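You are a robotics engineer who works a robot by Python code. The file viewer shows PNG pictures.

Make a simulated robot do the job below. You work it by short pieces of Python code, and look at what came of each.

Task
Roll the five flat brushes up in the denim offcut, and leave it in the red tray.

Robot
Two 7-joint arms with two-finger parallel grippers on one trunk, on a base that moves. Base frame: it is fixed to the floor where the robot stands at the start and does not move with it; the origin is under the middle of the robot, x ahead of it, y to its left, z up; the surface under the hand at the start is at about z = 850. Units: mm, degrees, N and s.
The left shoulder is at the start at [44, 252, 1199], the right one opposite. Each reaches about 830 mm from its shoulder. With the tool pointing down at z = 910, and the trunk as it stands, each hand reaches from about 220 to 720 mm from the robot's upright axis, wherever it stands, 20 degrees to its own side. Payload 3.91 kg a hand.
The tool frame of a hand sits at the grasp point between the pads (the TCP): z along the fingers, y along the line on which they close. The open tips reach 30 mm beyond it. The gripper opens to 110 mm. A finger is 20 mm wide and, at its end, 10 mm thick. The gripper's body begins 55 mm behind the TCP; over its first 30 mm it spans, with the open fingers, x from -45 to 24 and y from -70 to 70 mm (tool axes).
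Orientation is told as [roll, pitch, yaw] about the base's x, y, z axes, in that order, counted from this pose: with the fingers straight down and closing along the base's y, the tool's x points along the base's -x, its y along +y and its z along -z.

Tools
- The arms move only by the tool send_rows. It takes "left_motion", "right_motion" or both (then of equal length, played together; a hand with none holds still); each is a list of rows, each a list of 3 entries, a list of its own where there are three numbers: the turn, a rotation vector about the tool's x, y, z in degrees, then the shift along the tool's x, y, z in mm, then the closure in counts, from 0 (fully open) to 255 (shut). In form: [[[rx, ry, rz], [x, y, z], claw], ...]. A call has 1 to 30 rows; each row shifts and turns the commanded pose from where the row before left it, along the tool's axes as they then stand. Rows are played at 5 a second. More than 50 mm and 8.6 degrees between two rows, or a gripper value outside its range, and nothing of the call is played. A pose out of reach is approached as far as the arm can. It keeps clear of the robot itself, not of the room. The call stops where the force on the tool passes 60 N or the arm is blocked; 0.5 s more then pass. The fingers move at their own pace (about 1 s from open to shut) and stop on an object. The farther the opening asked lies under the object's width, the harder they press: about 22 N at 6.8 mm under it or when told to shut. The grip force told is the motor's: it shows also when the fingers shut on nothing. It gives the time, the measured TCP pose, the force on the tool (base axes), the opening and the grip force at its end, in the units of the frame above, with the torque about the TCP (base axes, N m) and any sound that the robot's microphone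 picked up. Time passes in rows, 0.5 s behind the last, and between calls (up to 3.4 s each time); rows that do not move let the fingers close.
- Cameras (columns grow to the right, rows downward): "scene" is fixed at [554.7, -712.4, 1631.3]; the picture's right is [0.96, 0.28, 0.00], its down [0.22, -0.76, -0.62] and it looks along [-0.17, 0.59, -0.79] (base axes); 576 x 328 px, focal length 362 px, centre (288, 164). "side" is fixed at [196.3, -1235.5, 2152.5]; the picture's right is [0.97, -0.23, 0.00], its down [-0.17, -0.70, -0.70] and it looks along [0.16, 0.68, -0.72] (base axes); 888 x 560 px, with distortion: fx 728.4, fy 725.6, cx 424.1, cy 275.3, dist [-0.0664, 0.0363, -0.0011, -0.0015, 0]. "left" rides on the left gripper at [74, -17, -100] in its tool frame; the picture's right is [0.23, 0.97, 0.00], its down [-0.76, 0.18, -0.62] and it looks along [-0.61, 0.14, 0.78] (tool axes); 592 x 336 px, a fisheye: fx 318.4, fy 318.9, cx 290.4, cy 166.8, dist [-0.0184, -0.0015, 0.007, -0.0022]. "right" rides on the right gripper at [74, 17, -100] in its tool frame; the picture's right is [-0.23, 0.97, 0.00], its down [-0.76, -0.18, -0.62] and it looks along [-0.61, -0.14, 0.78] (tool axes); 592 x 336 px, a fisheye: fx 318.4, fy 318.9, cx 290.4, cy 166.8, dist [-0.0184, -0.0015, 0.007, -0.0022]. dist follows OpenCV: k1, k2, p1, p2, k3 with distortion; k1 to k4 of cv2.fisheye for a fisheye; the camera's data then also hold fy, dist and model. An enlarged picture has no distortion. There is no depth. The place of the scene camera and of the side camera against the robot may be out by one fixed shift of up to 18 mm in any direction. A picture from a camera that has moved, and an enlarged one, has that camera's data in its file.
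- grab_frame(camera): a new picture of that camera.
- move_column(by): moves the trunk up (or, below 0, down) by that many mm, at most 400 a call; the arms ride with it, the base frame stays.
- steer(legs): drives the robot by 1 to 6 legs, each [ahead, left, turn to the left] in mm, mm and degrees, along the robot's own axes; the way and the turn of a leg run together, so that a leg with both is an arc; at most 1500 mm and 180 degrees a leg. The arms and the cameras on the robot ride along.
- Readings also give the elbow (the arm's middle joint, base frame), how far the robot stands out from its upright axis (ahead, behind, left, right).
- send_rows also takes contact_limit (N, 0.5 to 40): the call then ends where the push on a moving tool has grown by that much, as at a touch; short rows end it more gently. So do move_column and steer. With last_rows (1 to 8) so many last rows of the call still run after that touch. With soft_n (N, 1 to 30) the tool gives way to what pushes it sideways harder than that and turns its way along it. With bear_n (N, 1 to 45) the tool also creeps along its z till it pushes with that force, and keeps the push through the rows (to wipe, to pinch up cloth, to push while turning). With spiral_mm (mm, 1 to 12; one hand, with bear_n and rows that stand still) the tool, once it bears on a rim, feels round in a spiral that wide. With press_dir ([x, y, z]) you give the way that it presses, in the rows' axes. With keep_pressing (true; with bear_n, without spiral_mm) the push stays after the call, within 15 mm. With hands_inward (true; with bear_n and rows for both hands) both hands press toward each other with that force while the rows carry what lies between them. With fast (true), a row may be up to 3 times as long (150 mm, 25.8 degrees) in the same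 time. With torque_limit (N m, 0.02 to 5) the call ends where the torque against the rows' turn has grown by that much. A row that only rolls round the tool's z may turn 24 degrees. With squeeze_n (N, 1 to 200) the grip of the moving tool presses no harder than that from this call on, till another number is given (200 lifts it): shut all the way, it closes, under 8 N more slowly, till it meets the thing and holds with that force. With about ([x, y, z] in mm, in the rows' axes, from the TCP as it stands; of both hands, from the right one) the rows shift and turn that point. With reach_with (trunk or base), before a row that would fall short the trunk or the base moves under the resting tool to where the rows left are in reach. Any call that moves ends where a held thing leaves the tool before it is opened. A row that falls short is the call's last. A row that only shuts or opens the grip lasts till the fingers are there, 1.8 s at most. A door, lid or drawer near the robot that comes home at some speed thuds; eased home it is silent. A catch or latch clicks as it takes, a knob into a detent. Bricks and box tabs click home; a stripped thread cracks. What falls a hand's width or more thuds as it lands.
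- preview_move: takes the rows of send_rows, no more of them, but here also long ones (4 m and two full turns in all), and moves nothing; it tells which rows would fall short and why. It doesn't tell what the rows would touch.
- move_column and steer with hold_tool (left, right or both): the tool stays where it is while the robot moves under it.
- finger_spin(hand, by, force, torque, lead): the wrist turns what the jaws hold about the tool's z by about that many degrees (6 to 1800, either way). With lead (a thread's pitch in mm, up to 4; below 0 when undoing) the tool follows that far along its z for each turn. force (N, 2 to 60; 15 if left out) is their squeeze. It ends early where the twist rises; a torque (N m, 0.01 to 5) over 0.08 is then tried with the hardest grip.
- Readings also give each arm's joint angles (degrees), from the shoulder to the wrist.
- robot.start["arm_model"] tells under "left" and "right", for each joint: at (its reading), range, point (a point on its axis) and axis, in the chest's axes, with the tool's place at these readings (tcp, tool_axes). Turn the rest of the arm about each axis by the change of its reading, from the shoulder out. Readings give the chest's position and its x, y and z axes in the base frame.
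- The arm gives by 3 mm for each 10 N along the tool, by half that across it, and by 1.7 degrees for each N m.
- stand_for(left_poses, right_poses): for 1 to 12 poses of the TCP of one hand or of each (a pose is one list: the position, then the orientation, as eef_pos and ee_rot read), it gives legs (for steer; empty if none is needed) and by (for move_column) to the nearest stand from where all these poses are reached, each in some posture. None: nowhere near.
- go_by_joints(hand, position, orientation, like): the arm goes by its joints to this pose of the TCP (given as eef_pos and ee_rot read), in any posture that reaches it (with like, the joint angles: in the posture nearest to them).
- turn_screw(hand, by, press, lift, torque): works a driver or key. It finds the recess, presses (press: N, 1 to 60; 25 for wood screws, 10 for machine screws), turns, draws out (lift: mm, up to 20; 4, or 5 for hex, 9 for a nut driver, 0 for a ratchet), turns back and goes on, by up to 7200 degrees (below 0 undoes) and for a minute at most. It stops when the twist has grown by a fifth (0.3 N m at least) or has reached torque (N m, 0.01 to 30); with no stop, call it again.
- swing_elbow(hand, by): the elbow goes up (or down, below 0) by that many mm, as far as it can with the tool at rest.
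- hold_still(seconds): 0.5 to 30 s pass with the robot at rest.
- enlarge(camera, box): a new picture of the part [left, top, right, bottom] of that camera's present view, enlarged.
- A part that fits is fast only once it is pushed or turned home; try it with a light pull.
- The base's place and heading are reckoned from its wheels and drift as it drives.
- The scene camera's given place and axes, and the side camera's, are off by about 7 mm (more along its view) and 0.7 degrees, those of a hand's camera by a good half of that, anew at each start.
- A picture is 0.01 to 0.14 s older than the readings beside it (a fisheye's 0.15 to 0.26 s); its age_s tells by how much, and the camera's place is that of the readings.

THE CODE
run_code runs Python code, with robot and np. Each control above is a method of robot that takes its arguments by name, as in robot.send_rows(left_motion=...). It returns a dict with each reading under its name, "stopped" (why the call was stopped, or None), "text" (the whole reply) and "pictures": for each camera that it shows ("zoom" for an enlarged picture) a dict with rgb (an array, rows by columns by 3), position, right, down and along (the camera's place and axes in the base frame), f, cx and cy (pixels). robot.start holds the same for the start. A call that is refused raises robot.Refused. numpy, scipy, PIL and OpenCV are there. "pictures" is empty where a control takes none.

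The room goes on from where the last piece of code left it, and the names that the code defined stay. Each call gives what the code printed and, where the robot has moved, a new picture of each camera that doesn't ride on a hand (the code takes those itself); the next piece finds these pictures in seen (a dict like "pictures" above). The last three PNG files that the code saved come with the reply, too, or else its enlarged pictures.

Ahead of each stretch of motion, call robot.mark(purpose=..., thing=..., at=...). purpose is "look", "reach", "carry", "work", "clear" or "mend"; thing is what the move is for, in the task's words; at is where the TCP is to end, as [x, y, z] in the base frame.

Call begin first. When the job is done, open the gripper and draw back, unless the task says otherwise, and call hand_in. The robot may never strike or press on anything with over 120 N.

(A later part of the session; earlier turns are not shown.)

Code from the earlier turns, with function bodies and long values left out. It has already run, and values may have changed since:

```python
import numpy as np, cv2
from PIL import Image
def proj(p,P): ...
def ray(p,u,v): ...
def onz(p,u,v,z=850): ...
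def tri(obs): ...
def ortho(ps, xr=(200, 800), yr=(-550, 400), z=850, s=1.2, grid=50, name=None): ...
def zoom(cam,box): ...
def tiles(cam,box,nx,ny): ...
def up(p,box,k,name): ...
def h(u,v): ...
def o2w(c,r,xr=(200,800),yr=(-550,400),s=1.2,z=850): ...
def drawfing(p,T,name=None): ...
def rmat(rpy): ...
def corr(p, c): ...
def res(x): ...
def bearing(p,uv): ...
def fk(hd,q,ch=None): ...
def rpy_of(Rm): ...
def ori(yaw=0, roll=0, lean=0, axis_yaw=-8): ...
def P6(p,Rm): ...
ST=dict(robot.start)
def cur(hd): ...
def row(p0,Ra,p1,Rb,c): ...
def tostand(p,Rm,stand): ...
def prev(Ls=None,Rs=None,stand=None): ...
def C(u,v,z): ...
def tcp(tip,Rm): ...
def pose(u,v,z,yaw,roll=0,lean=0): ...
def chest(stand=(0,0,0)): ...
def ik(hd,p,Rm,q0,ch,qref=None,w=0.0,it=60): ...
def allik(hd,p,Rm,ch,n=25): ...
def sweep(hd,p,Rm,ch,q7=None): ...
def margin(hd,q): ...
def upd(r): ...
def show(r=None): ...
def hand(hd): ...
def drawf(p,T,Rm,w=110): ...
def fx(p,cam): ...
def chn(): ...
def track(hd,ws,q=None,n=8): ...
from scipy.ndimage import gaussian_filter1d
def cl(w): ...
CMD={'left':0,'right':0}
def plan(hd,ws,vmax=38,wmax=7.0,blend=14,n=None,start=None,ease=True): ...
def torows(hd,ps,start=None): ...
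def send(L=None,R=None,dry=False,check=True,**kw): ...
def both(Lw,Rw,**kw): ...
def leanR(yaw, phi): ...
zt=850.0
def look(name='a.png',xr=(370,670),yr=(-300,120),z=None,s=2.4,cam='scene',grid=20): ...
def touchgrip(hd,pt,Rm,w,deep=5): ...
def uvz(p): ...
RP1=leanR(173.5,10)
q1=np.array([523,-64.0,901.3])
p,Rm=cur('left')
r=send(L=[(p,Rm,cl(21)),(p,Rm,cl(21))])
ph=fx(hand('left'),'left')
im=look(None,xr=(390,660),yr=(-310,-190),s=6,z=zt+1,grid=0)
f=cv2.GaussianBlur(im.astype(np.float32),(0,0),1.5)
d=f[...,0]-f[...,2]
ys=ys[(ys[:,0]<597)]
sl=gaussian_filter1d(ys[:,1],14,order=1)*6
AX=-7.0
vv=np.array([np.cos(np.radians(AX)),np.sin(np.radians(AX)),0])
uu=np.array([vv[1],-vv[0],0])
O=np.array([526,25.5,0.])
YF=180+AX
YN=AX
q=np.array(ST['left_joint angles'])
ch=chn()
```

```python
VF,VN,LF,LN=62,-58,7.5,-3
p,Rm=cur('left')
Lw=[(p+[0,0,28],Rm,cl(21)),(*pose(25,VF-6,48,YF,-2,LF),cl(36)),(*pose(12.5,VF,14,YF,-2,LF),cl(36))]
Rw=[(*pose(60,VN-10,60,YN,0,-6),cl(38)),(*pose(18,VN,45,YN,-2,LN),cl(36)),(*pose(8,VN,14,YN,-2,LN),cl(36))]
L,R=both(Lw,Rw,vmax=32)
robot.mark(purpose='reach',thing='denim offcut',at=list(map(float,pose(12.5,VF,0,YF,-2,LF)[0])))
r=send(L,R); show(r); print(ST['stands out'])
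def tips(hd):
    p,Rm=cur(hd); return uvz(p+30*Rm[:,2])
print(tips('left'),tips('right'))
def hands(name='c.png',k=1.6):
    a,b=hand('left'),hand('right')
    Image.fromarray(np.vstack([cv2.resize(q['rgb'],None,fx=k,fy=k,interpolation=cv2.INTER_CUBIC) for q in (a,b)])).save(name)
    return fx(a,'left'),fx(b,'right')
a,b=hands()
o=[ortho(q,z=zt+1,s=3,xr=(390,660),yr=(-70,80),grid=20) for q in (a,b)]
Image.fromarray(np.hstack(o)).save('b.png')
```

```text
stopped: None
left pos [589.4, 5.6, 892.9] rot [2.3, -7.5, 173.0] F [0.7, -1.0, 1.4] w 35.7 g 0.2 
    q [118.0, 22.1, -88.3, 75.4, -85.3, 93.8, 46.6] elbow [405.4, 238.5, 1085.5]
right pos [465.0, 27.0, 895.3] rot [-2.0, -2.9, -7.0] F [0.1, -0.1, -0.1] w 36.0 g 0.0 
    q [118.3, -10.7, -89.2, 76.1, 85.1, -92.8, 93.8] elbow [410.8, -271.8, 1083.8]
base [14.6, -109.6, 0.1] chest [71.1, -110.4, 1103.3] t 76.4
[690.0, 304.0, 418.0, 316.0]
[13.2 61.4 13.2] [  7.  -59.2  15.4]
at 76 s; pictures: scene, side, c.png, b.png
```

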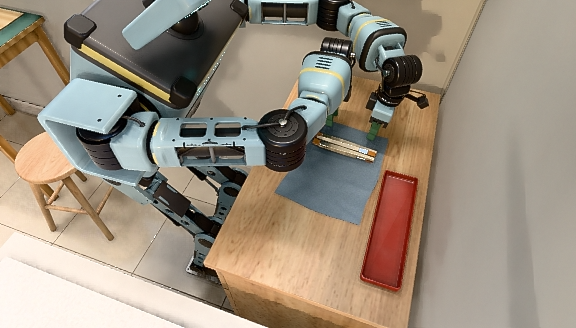

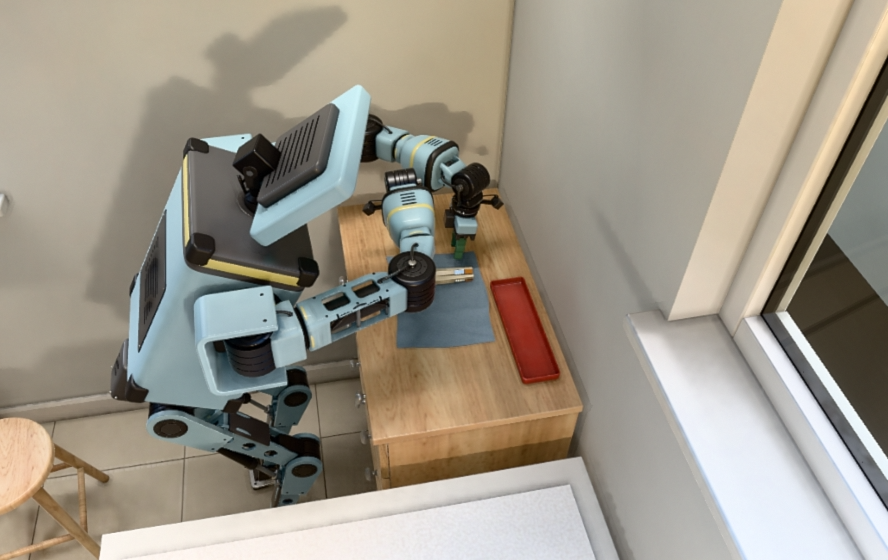

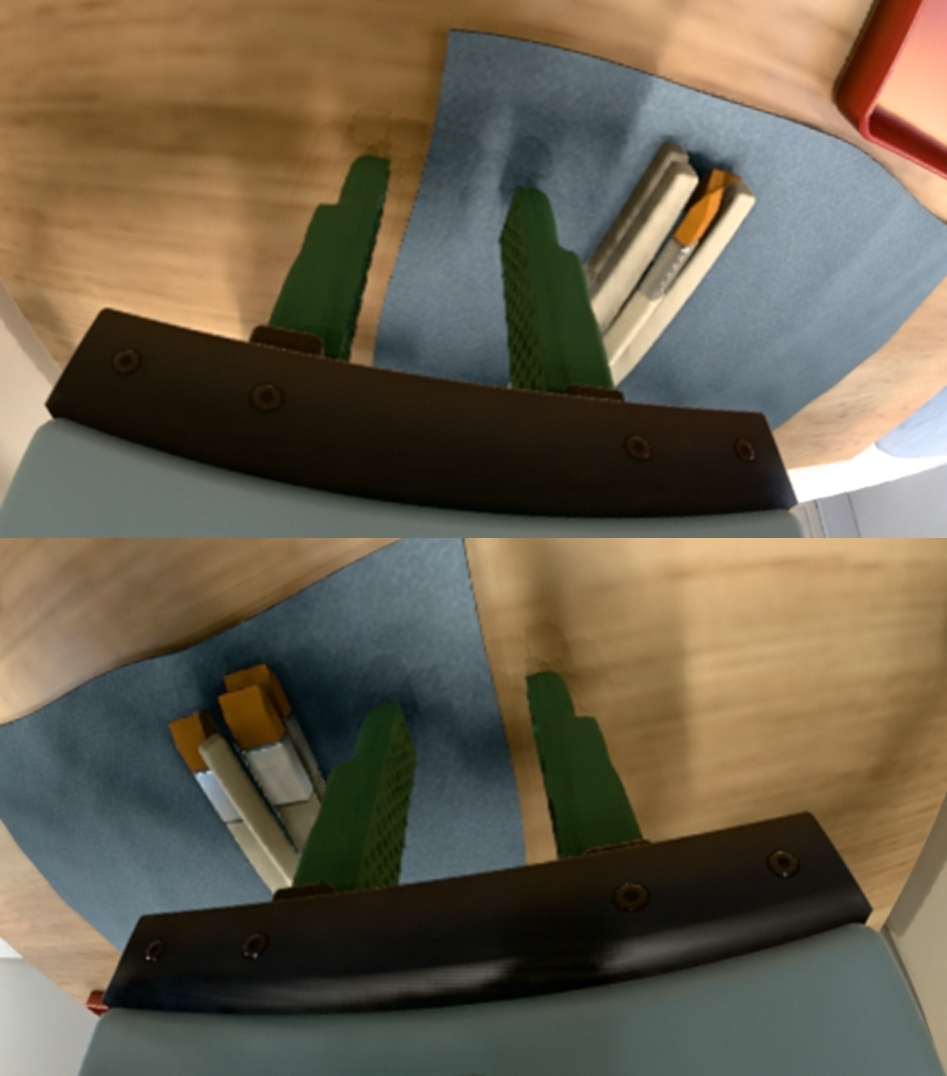

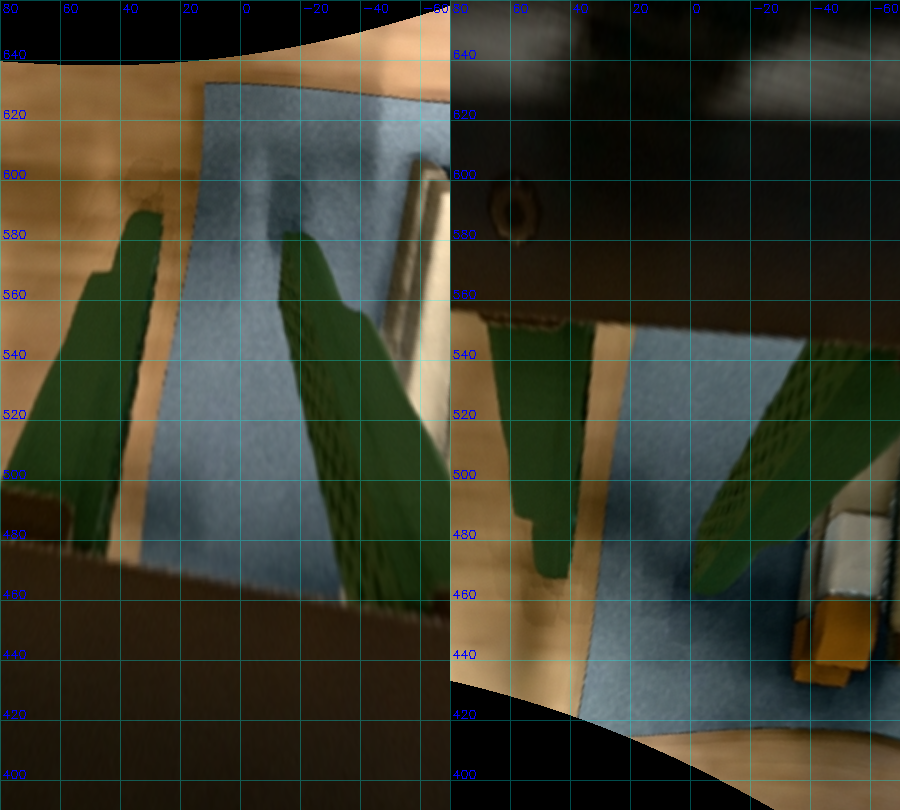

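```python
L,R=both([(*pose(12,VF,3.5,YF,-2,LF),cl(36))],[(*pose(10.5,VN,3,YN,-2,LN),cl(36))],vmax=10)
r=send(L,R); print(tips('left'),tips('right'),ST['left_force'],ST['right_force'])
Z=[0,0,0]
r=upd(robot.send_rows(left_motion=[[Z,Z,cl(36)]]*4,right_motion=[[Z,Z,cl(36)]]*4,bear_n=5)); print(r['text'].splitlines()[-2:]); show(r)
print(tips('left'),tips('right'))
a,b=hands()
```

```text
[11.1 63.7  4. ] [ 12.9 -56.9   3.2] [-0.4, 0.0, -1.9] [0.3, -0.8, -0.6]
['chest axes: [[0.8643, 0.0004, -0.503], [-0.0003, 1.0, 0.0003], [0.503, -0.0001, 0.8643]]', 'stops so far: 1']
stopped: None
left pos [591.3, 6.3, 880.8] rot [2.1, -7.2, 172.6] F [0.3, -0.2, 5.8] w 35.7 g 0.0 
    q [117.0, 21.9, -88.8, 75.0, -86.2, 92.8, 45.9] elbow [407.2, 236.1, 1076.7]
right pos [465.7, 21.5, 880.7] rot [-1.6, -3.5, -7.1] F [0.9, -0.2, 6.3] w 35.9 g 0.1 
    q [116.9, -9.8, -90.2, 77.4, 83.4, -91.5, 94.2] elbow [409.5, -277.3, 1073.8]
base [14.6, -109.6, 0.1] chest [70.5, -110.5, 1104.8] t 78.3
[12.2 63.4  1.1] [ 12.2 -57.5   0.8]
at 78 s; pictures: scene, side, c.png
```

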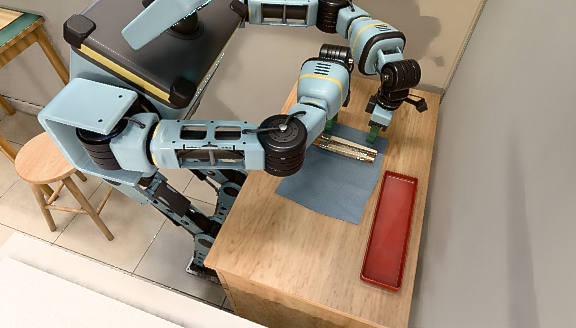

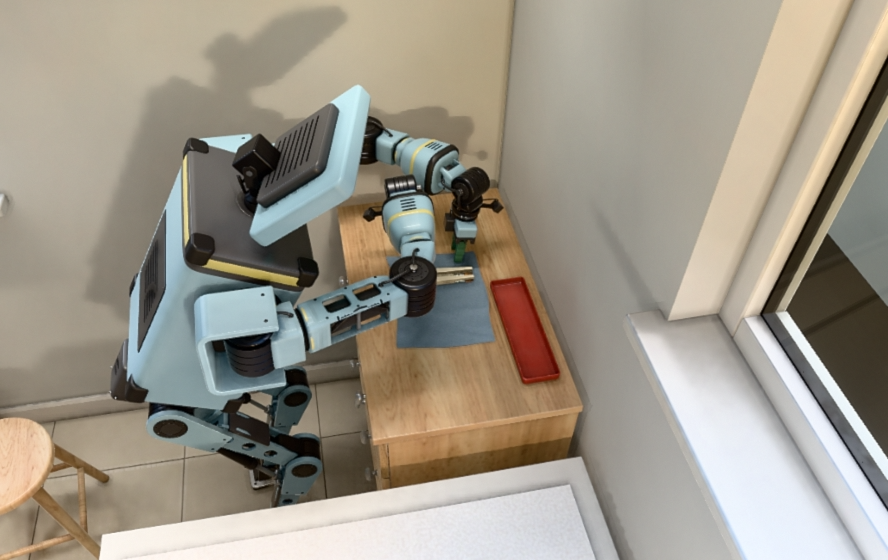

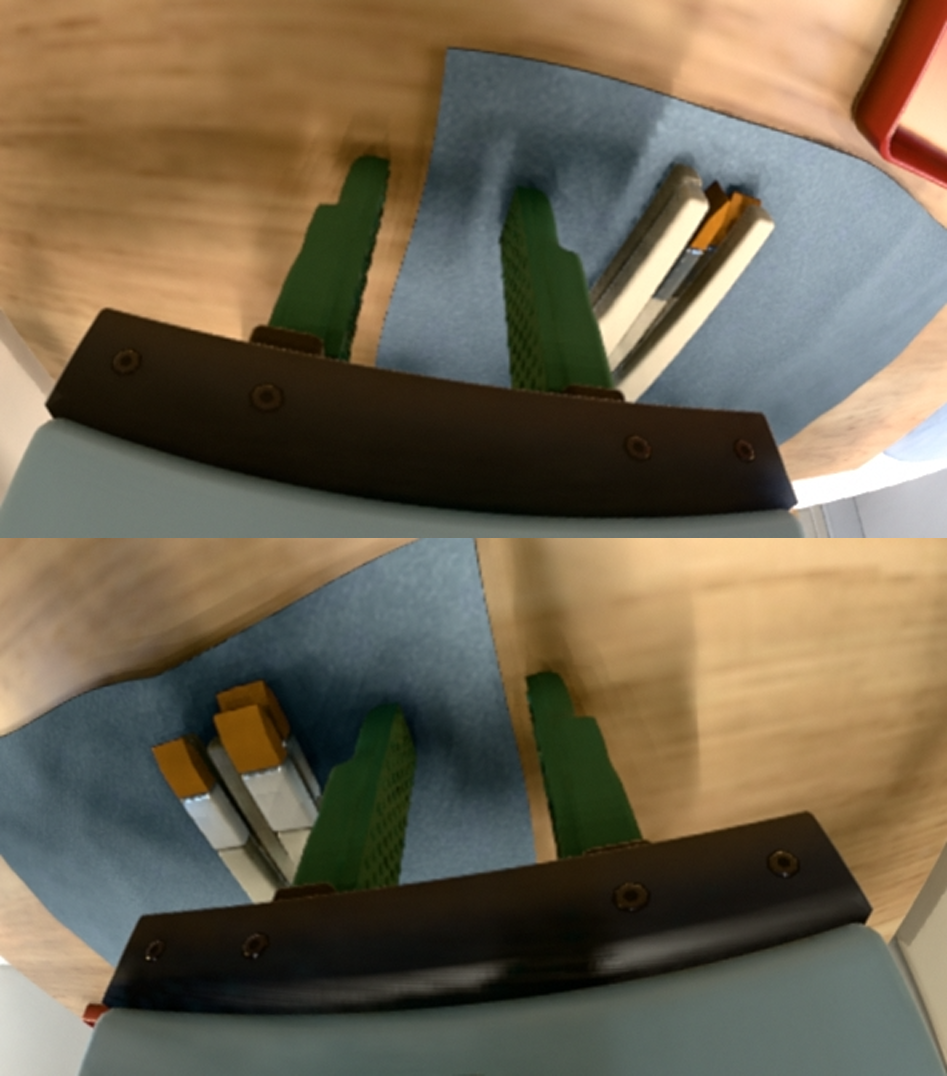

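```python
robot.mark(purpose='work',thing='denim offcut',at=list(map(float,cur('left')[0])))
rows=[[Z,Z,cl(w)] for w in (28,20,12,5,0,0)]
r=upd(robot.send_rows(left_motion=rows,right_motion=rows,bear_n=5)); CMD['left']=CMD['right']=255; show(r)
print(tips('left'),tips('right'))
a,b=hands()
Image.fromarray(zoom('scene',[305,105,400,175])['rgb']).resize((1152,656),Image.LANCZOS).save('a.png')
```

```text
stopped: None
left pos [590.8, 6.6, 882.0] rot [2.3, -7.4, 172.3] F [-2.4, 0.0, 3.7] w 2.9 g 22.2 
    q [116.9, 22.0, -88.6, 75.0, -86.1, 92.9, 45.6] elbow [405.1, 239.4, 1076.7]
right pos [465.8, 21.5, 881.0] rot [-1.8, -3.5, -7.0] F [1.1, 1.1, 5.6] w 7.0 g 10.6 
    q [116.7, -9.9, -89.9, 77.2, 83.2, -92.0, 94.1] elbow [410.7, -276.0, 1074.2]
base [14.6, -109.6, 0.1] chest [70.5, -110.4, 1104.8] t 85.3
[12.  62.7  2.3] [ 12.2 -57.4   1.1]
at 85 s; pictures: scene, side, c.png, a.png
```

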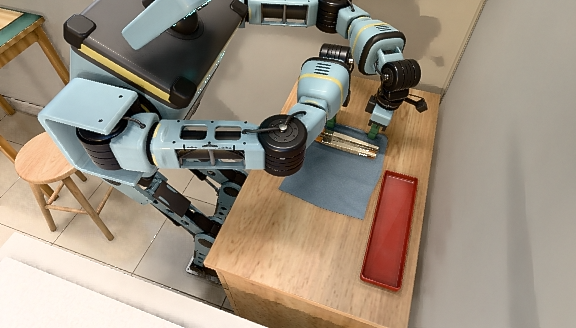

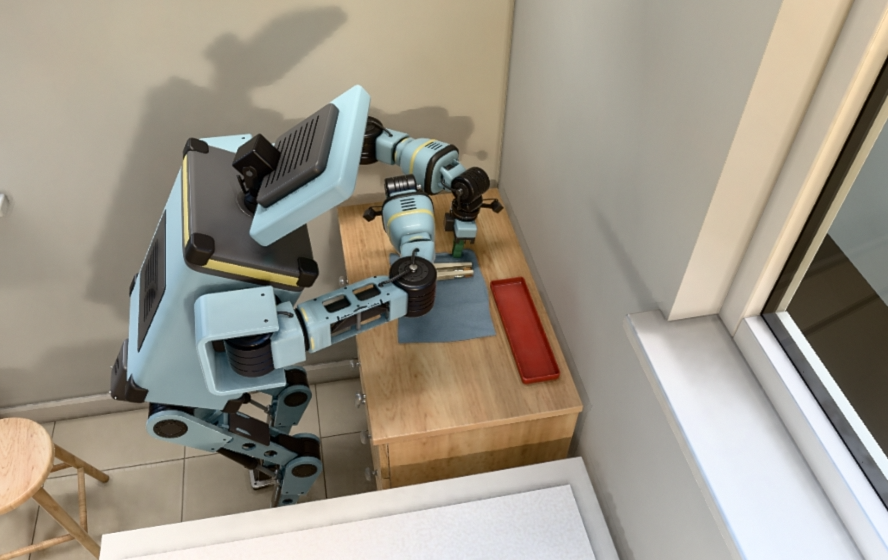

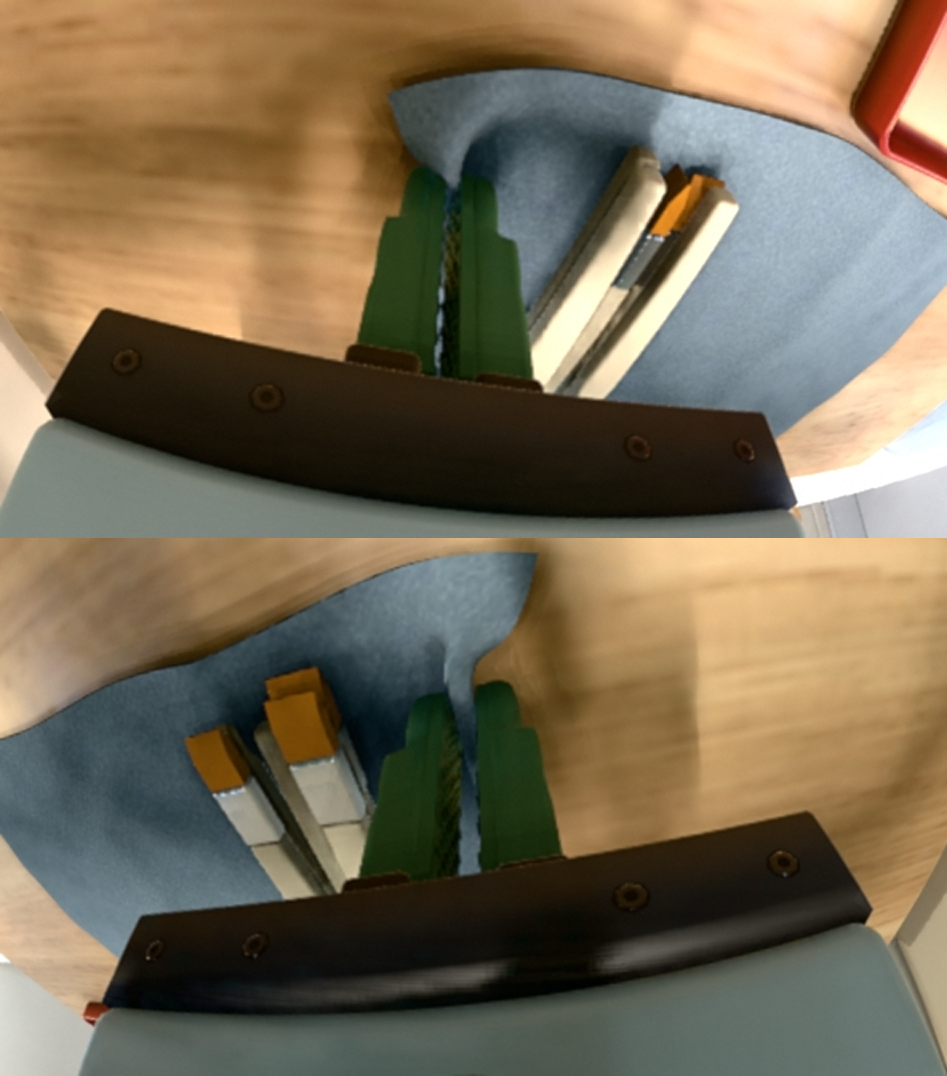

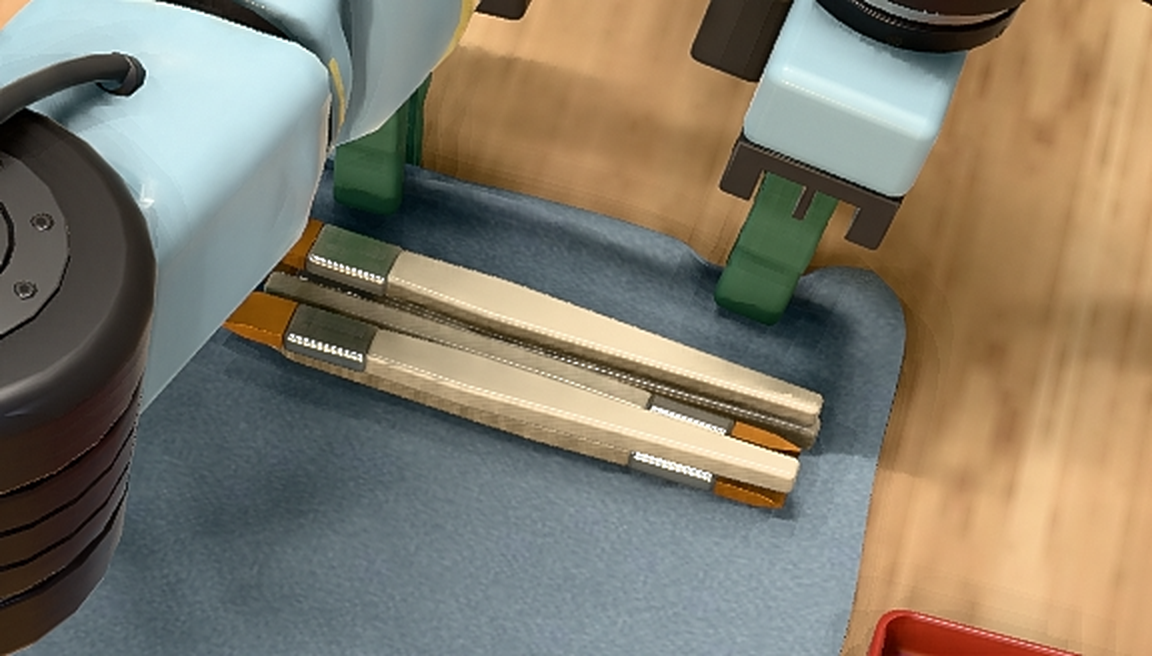

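```python
arc=[(13,14,0),(26,33,5),(48,42,11),(72,40,18),(86,35,22)]
Lw=[(*pose(u,62.5,z,YF,ro,LF),255) for u,z,ro in arc]; Rw=[(*pose(u,-57.5,z,YN,ro,LN),255) for u,z,ro in arc]
ext=[(105,32,28),(118,26,32),(125,18,35)]
print(prev(Lw+[pose(u,62.5,z,YF,ro,LF) for u,z,ro in ext],Rw+[pose(u,-57.5,z,YN,ro,LN) for u,z,ro in ext]))
L,R=both(Lw,Rw,vmax=14,wmax=5,blend=5)
robot.mark(purpose='work',thing='denim offcut',at=list(map(float,pose(118,62.5,26,YF,30,LF)[0])))
r=send(L,R); show(r); print(tips('left'),tips('right'))
a,b=hands()
def zs_(name='a.png',box=(300,105,400,180)): Image.fromarray(zoom('scene',box)['rgb']).resize((1152,656),Image.LANCZOS).save(name)
zs_()
```

```text
left hand would fall short: row 7, 8 (row 7: the arm would meet the robot's body; short by 5.0 mm and 1.0 degrees; no clear posture reaches the last pose from here; it does with the base 0.0 mm ahead and -100.0 to the left and the trunk moved by -150.0; with reach_with the robot looks for a place from which the rows are in reach)
stopped: None
left pos [580.5, -78.2, 910.0] rot [-22.4, -7.2, 176.3] F [0.1, -0.1, -0.3] w 2.8 g 22.1 
    q [127.5, -2.8, -104.0, 58.6, -83.4, 104.0, 54.1] elbow [419.4, 98.6, 1121.1]
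right pos [455.9, -63.6, 910.8] rot [22.0, -2.5, -7.8] F [0.4, -0.3, -0.8] w 7.0 g 9.4 
    q [111.6, 17.9, -80.8, 109.5, 78.5, -77.4, 98.0] elbow [411.4, -434.5, 1044.8]
base [14.6, -109.6, 0.1] chest [71.7, -112.0, 1098.6] t 87.8
[85.1 62.6 32.5] [ 85.8 -57.3  33. ]
at 88 s; pictures: scene, side, c.png, a.png
```

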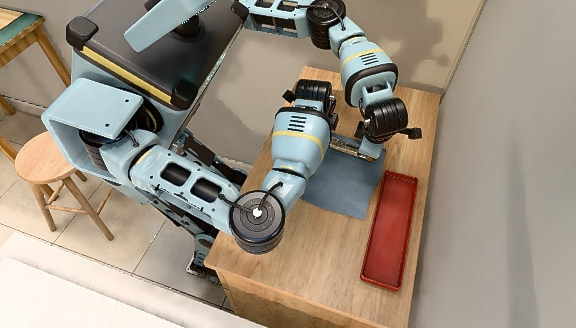

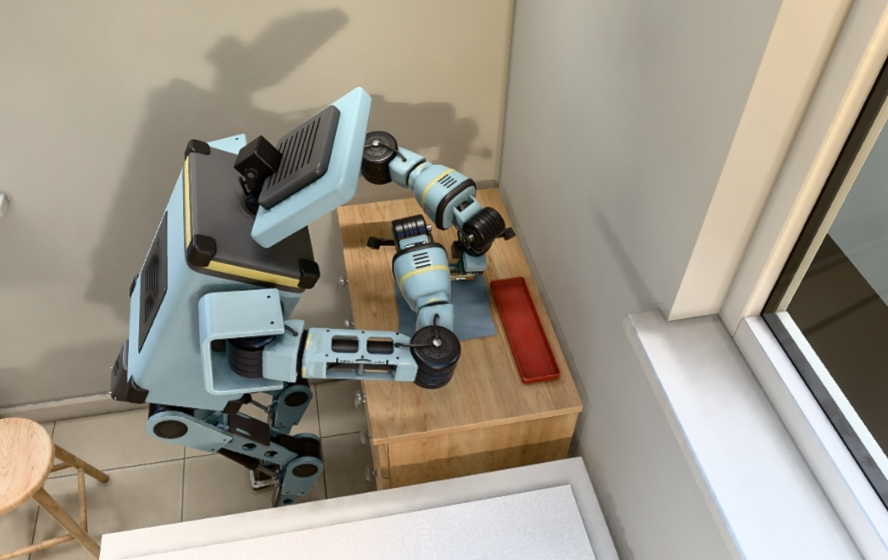

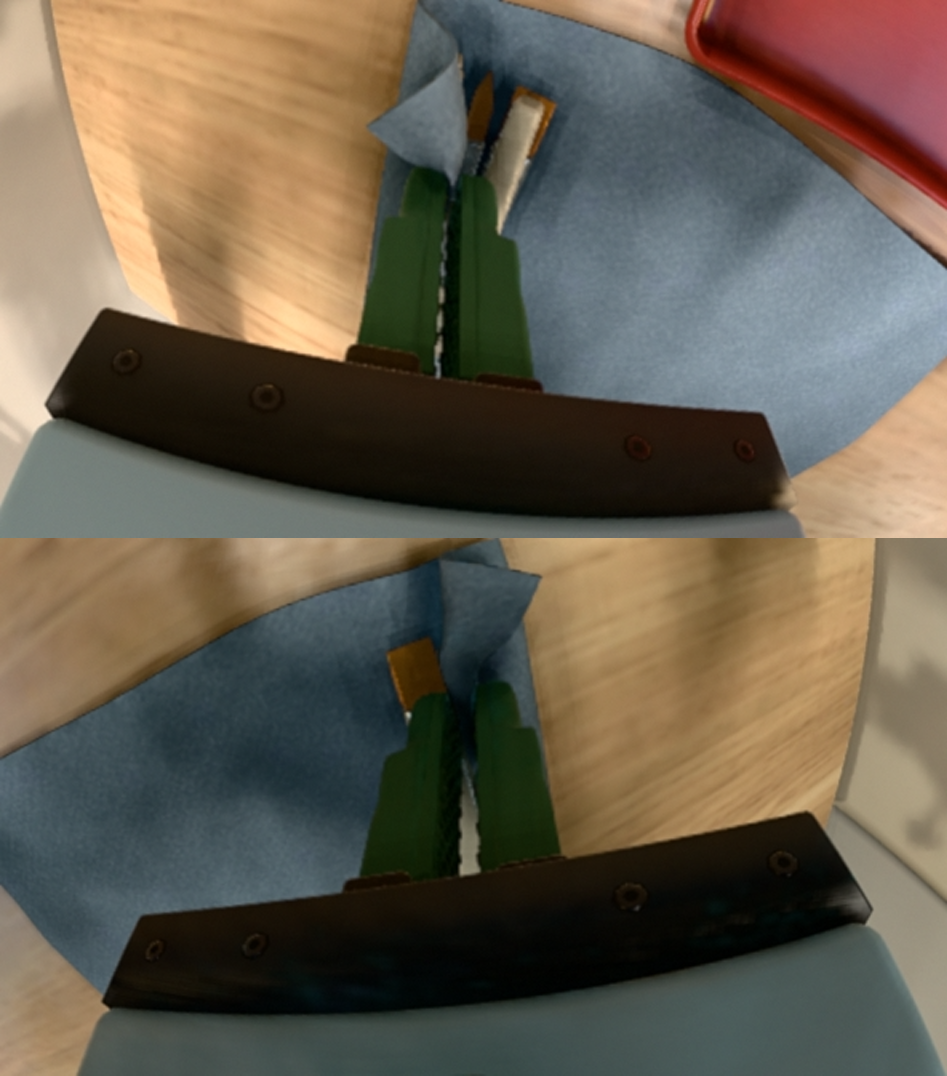

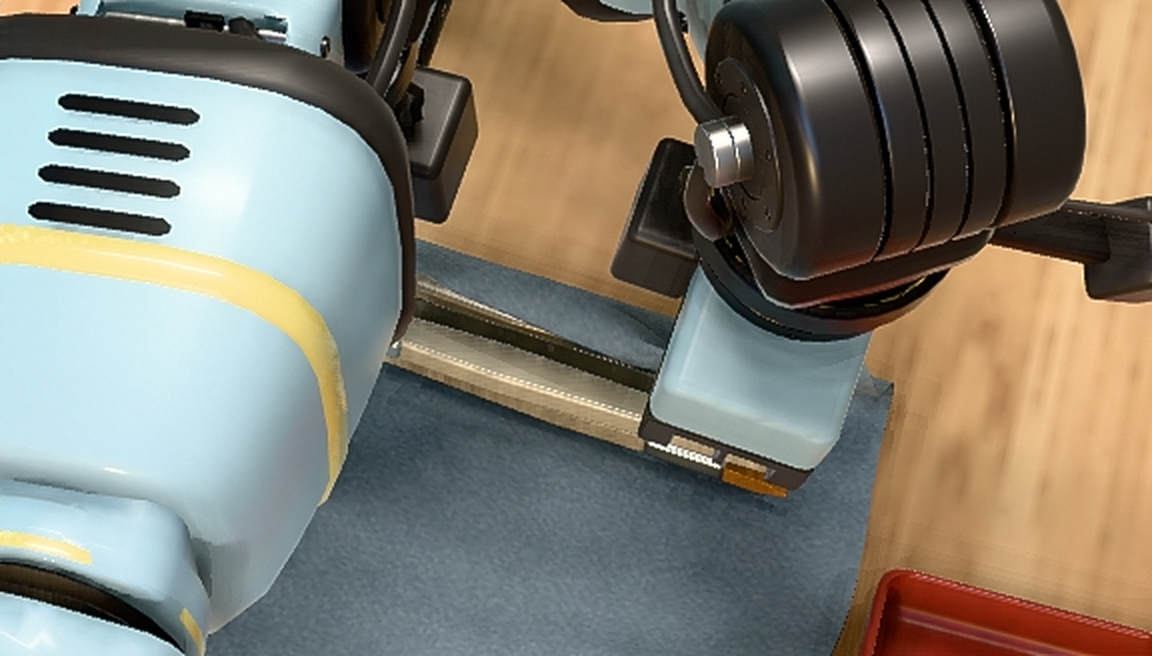

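```python
arc=[(104,33,23),(118,29,24),(127,23,25)]
Lw=[(*pose(u,62.5,z,YF,ro,LF-1.5),255) for u,z,ro in arc]; Rw=[(*pose(u,-57.5,z,YN,ro,LN),255) for u,z,ro in arc]
L,R=both(Lw,Rw,vmax=10,wmax=5,blend=5)
r=send(L,R); show(r); print(tips('left'),tips('right'))
a,b=hands(); zs_()
Image.fromarray(zoom('side',[390,240,510,320])['rgb']).save('b.png')
```

```text
stopped: None
left pos [575.1, -122.5, 898.3] rot [-24.8, -5.1, 175.5] F [-0.7, -0.4, 2.3] w 2.9 g 22.0 
    q [125.8, -11.3, -105.4, 51.4, -85.4, 104.0, 54.6] elbow [405.9, 48.1, 1113.0]
right pos [448.7, -105.8, 899.9] rot [24.6, -3.0, -8.4] F [-0.1, 0.2, 0.7] w 7.0 g 9.2 
    q [108.6, 27.0, -80.7, 117.2, 76.5, -74.0, 96.9] elbow [392.7, -484.0, 1032.9]
base [14.6, -109.6, 0.1] chest [71.0, -110.5, 1099.7] t 89.7
[128.4  63.8  21.2] [127.3 -59.   22.7]
at 90 s; pictures: scene, side, c.png, a.png, b.png
```

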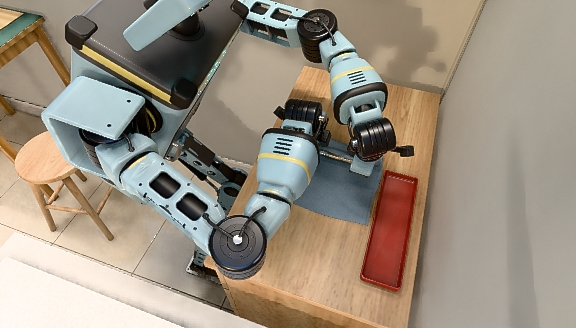

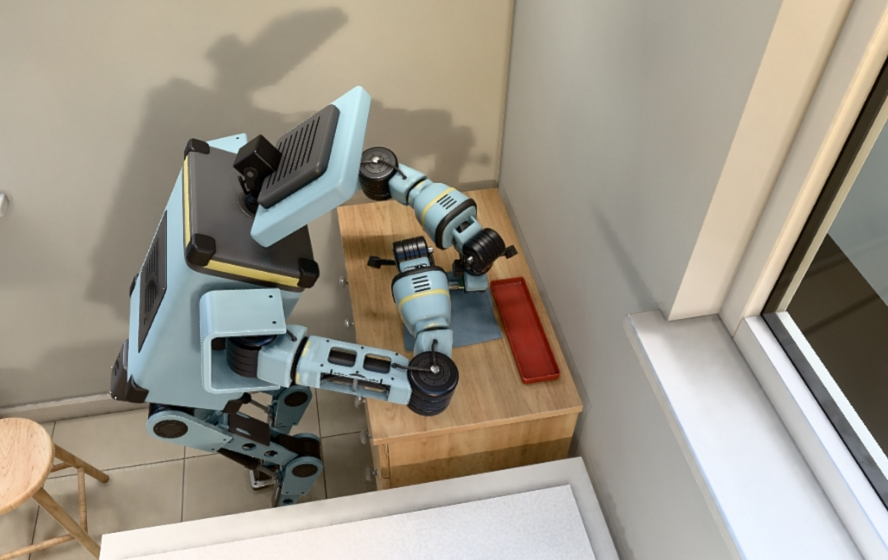

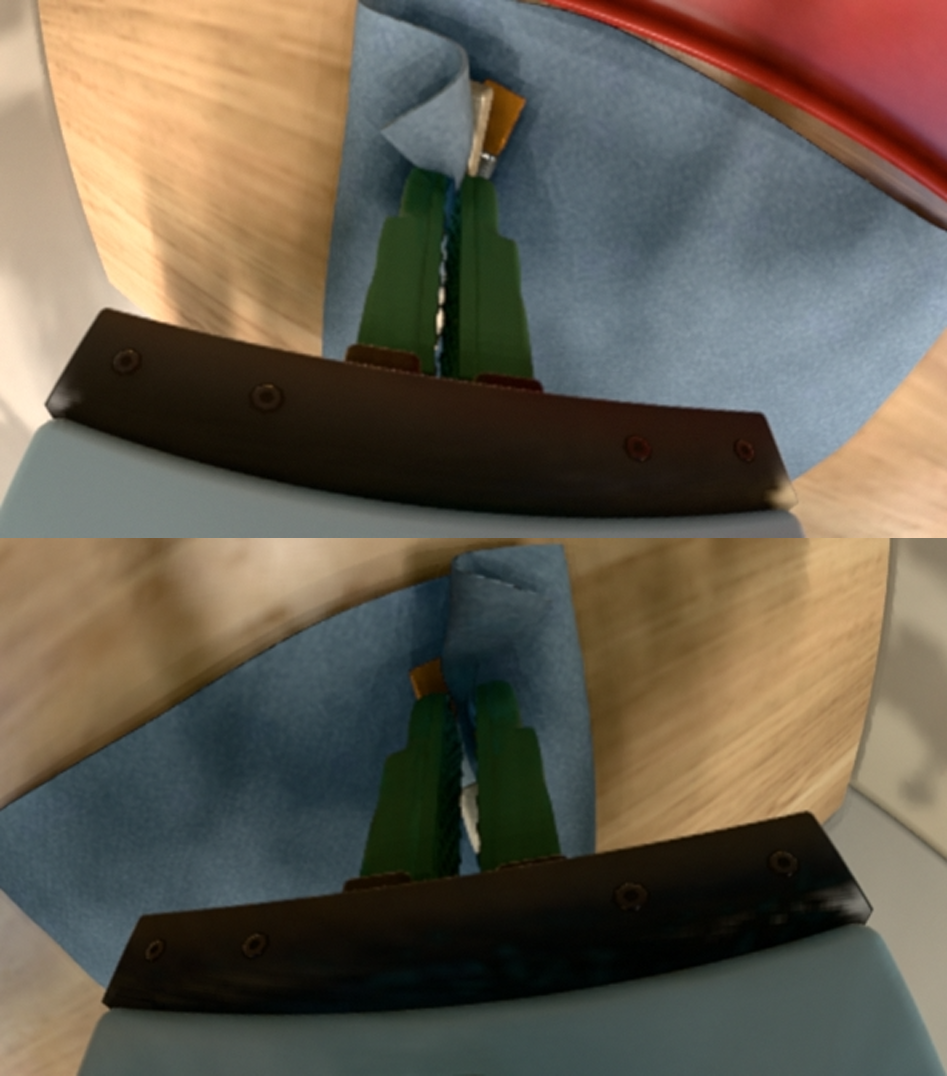

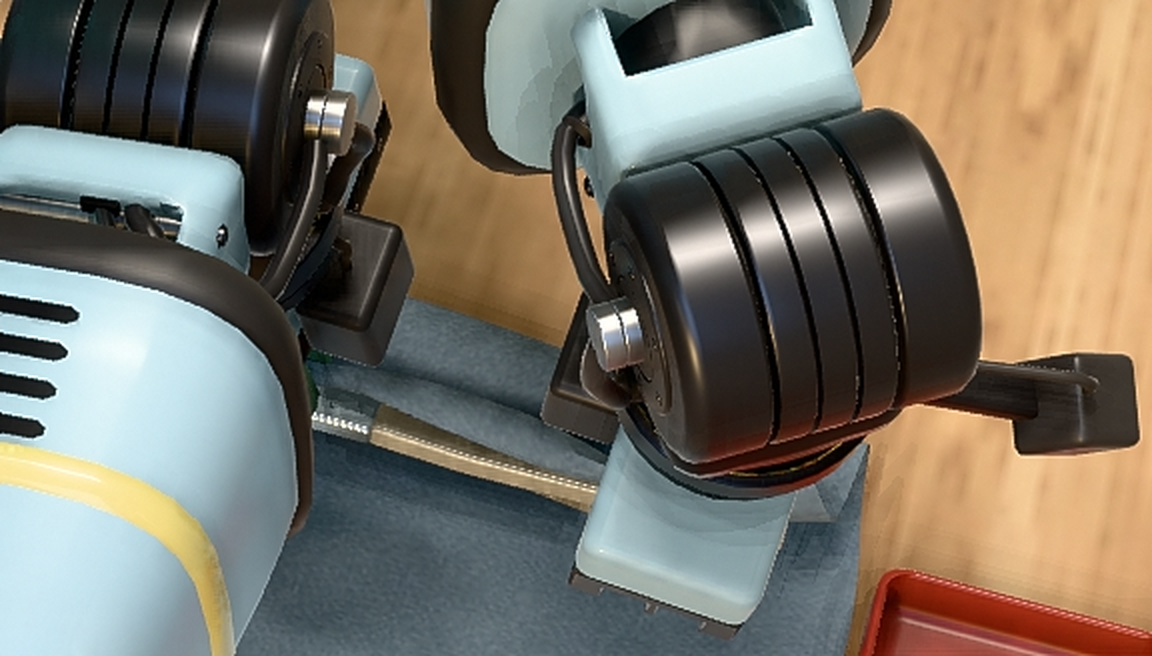

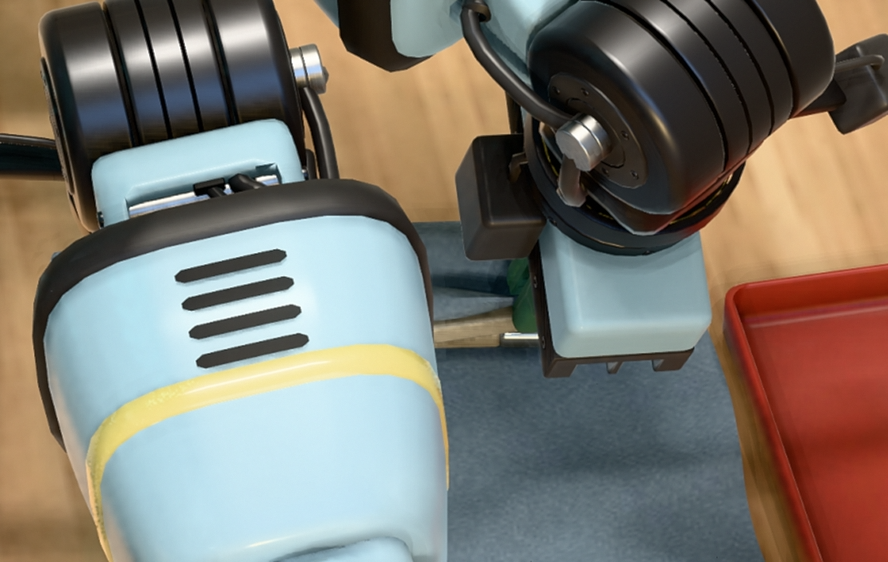

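```python
pL,RL=cur('left');pR,RR=cur('right')
robot.mark(purpose='clear',thing='denim offcut',at=list(map(float,pL+uu*40+[0,0,25])))
r=send([(pL+[0,0,1],RL,cl(16)),(pL+[0,0,2]+2*uu,RL,cl(30)),(pL+[0,0,2]+2*uu,RL,cl(30))],[(pR+[0,0,1],RR,cl(18)),(pR+[0,0,1]+2*uu,RR,cl(30)),(pR+[0,0,1]+2*uu,RR,cl(30))]); show(r)
a,b=hands(); zs_()
o=[ortho(q,z=zt+1,s=2.4,xr=(370,660),yr=(-320,0),grid=20) for q in (a,b)]
Image.fromarray(np.hstack(o)).save('b.png')
```

```text
stopped: None
left pos [575.2, -121.9, 901.0] rot [-25.0, -5.1, 175.4] F [0.2, -0.1, 0.4] w 29.7 g 0.0 
    q [126.0, -11.5, -105.4, 51.0, -85.3, 104.3, 54.4] elbow [409.3, 46.4, 1114.9]
right pos [451.2, -106.4, 901.0] rot [25.0, -2.7, -8.3] F [0.5, -0.3, -0.2] w 30.2 g 0.1 
    q [108.4, 27.4, -80.4, 117.2, 76.8, -73.7, 96.5] elbow [391.4, -489.4, 1030.7]
base [14.6, -109.6, 0.1] chest [71.1, -110.5, 1099.7] t 90.9
at 92 s; pictures: scene, side, c.png, a.png, b.png
```

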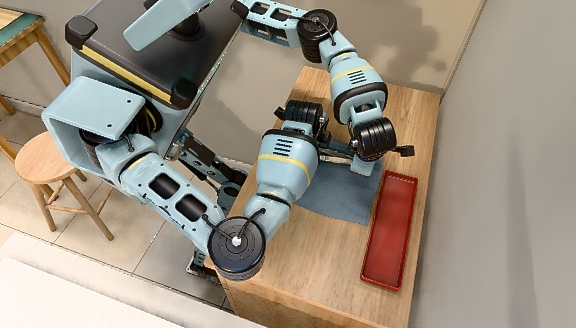

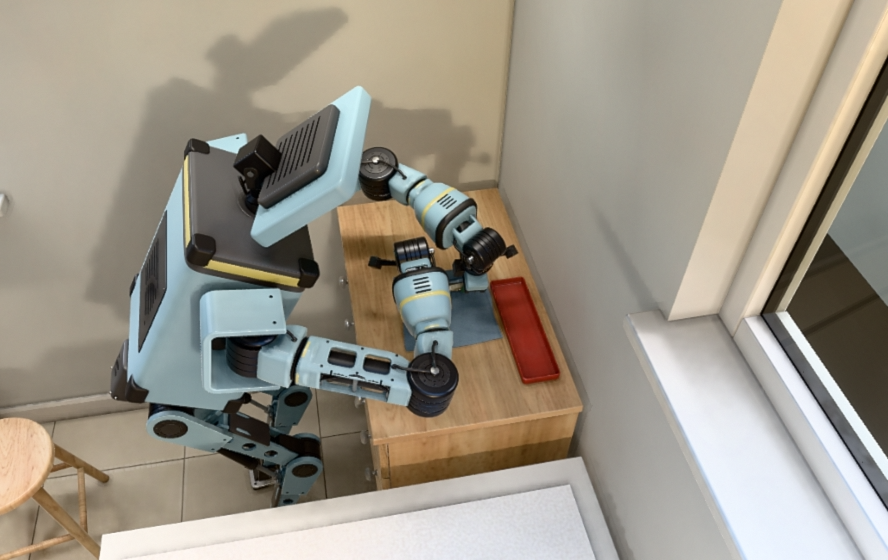

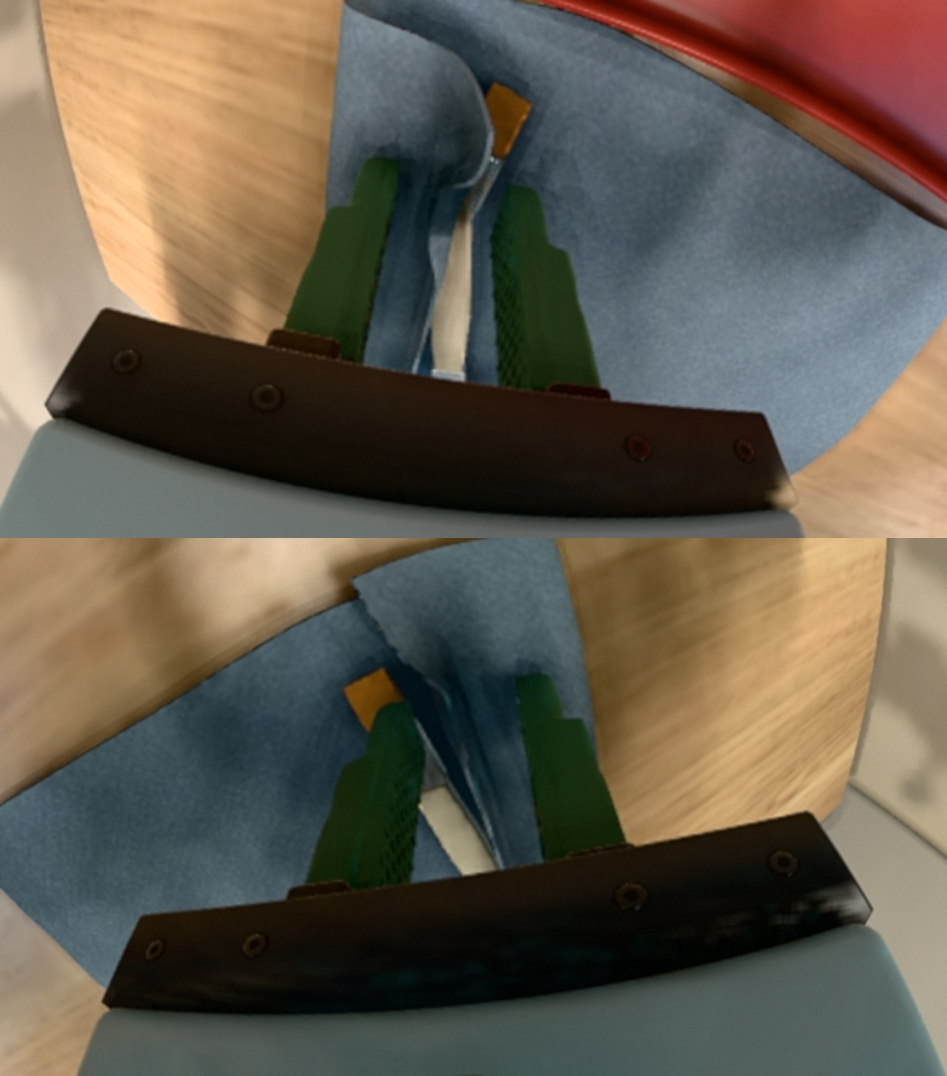

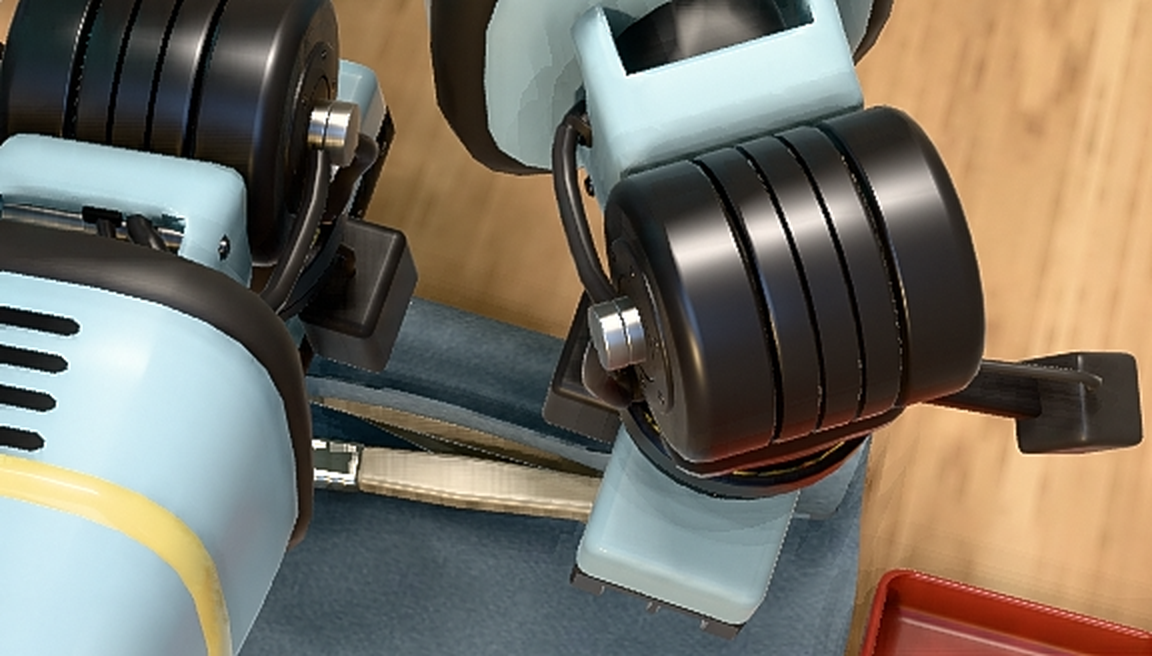

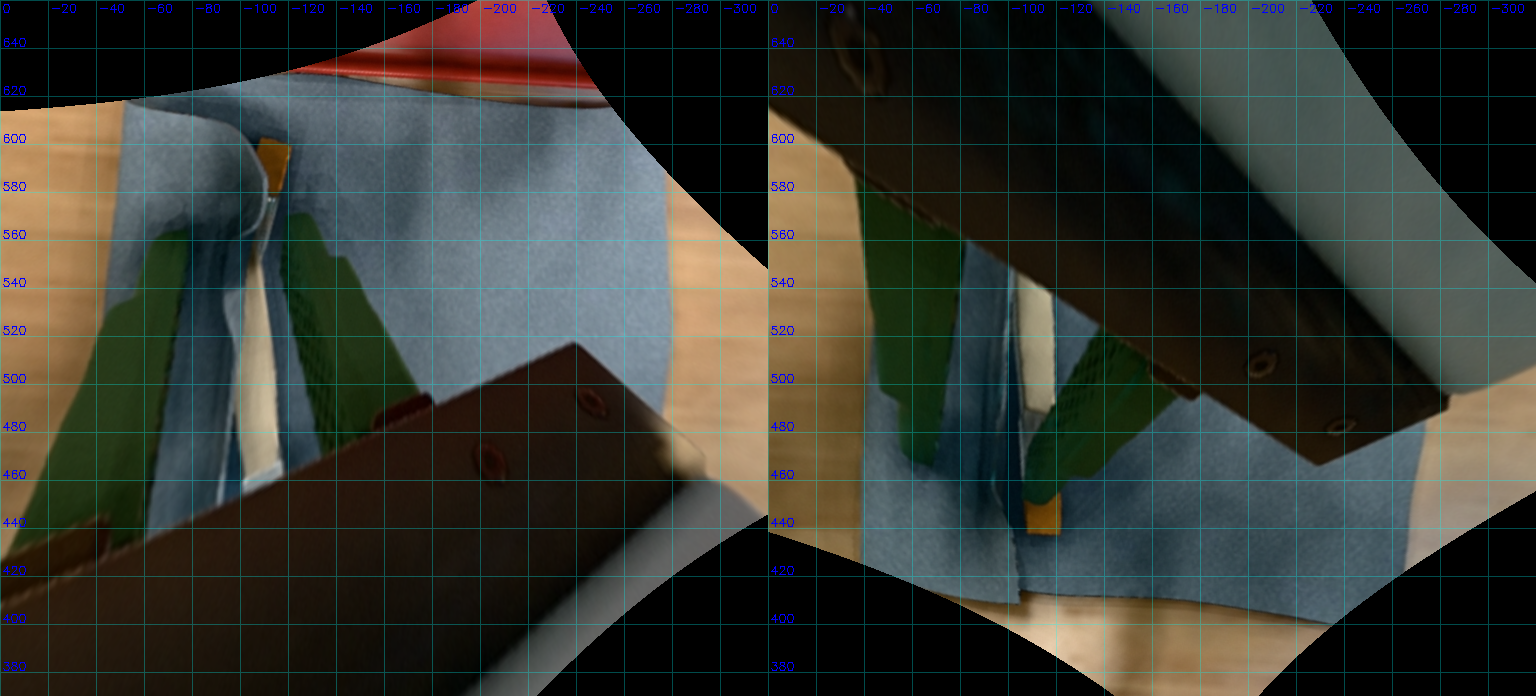

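```python
def frame(ax,o):
    global AX,vv,uu,O,YF,YN
    AX=ax; vv=np.array([np.cos(np.radians(AX)),np.sin(np.radians(AX)),0]); uu=np.array([vv[1],-vv[0],0]); O=np.array([o[0],o[1],0.]); YF=180+AX; YN=AX
frame(-4.3,(522,22))
print(tips('left'),tips('right'),[uvz(np.r_[q,zt])[:2] for q in ((580,-56),(580,-119),(460,-48),(460,-124),(609,-60),(432,-60))])
VF,VN,LF,LN=58,-56,5,-3
Lw=[(*pose(116,VF,31,YF,14,LF),cl(62)),(*pose(105,VF,29,YF,0,LF),cl(96))]
Rw=[(*pose(118,VN,31,YN,14,LN),cl(66)),(*pose(112,VN,29,YN,0,LN),cl(104))]
L,R=both(Lw,Rw,vmax=14,wmax=6,blend=4)
robot.mark(purpose='reach',thing='flat brushes in the denim offcut',at=list(map(float,pose(105,VF,3,YF,0,LF)[0])))
r=send(L,R); show(r); print(tips('left'),tips('right'))
a,b=hands(); zs_()
o=[ortho(q,z=zt+8,s=2.4,xr=(370,660),yr=(-320,0),grid=20) for q in (a,b)]
Image.fromarray(np.hstack(o)).save('b.png')
```

```text
[126.8  61.5  23.9] [120.8 -58.8  23.8] [array([73.4, 63.7]), array([136.3,  68.4]), array([ 74.5, -56.6]), array([150.2, -50.9]), array([75.2, 92.9]), array([ 88.5, -83.6])]
stopped: None
left pos [575.6, -88.6, 909.3] rot [-0.3, -5.2, 175.7] F [0.2, 0.0, -0.4] w 96.2 g 0.0 
    q [124.4, 9.5, -95.0, 71.9, -80.7, 90.2, 57.7] elbow [421.6, 164.7, 1113.0]
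right pos [455.0, -88.2, 908.3] rot [0.1, -2.7, -4.5] F [-0.2, 0.7, 0.1] w 104.6 g 0.0 
    q [117.9, 10.5, -86.0, 101.5, 85.5, -94.1, 95.1] elbow [422.2, -392.4, 1076.6]
base [14.6, -109.6, 0.1] chest [71.2, -110.5, 1099.7] t 93.3
[106.1  59.   29.4] [114.9 -57.1  28.3]
at 93 s; pictures: scene, side, c.png, a.png, b.png
```

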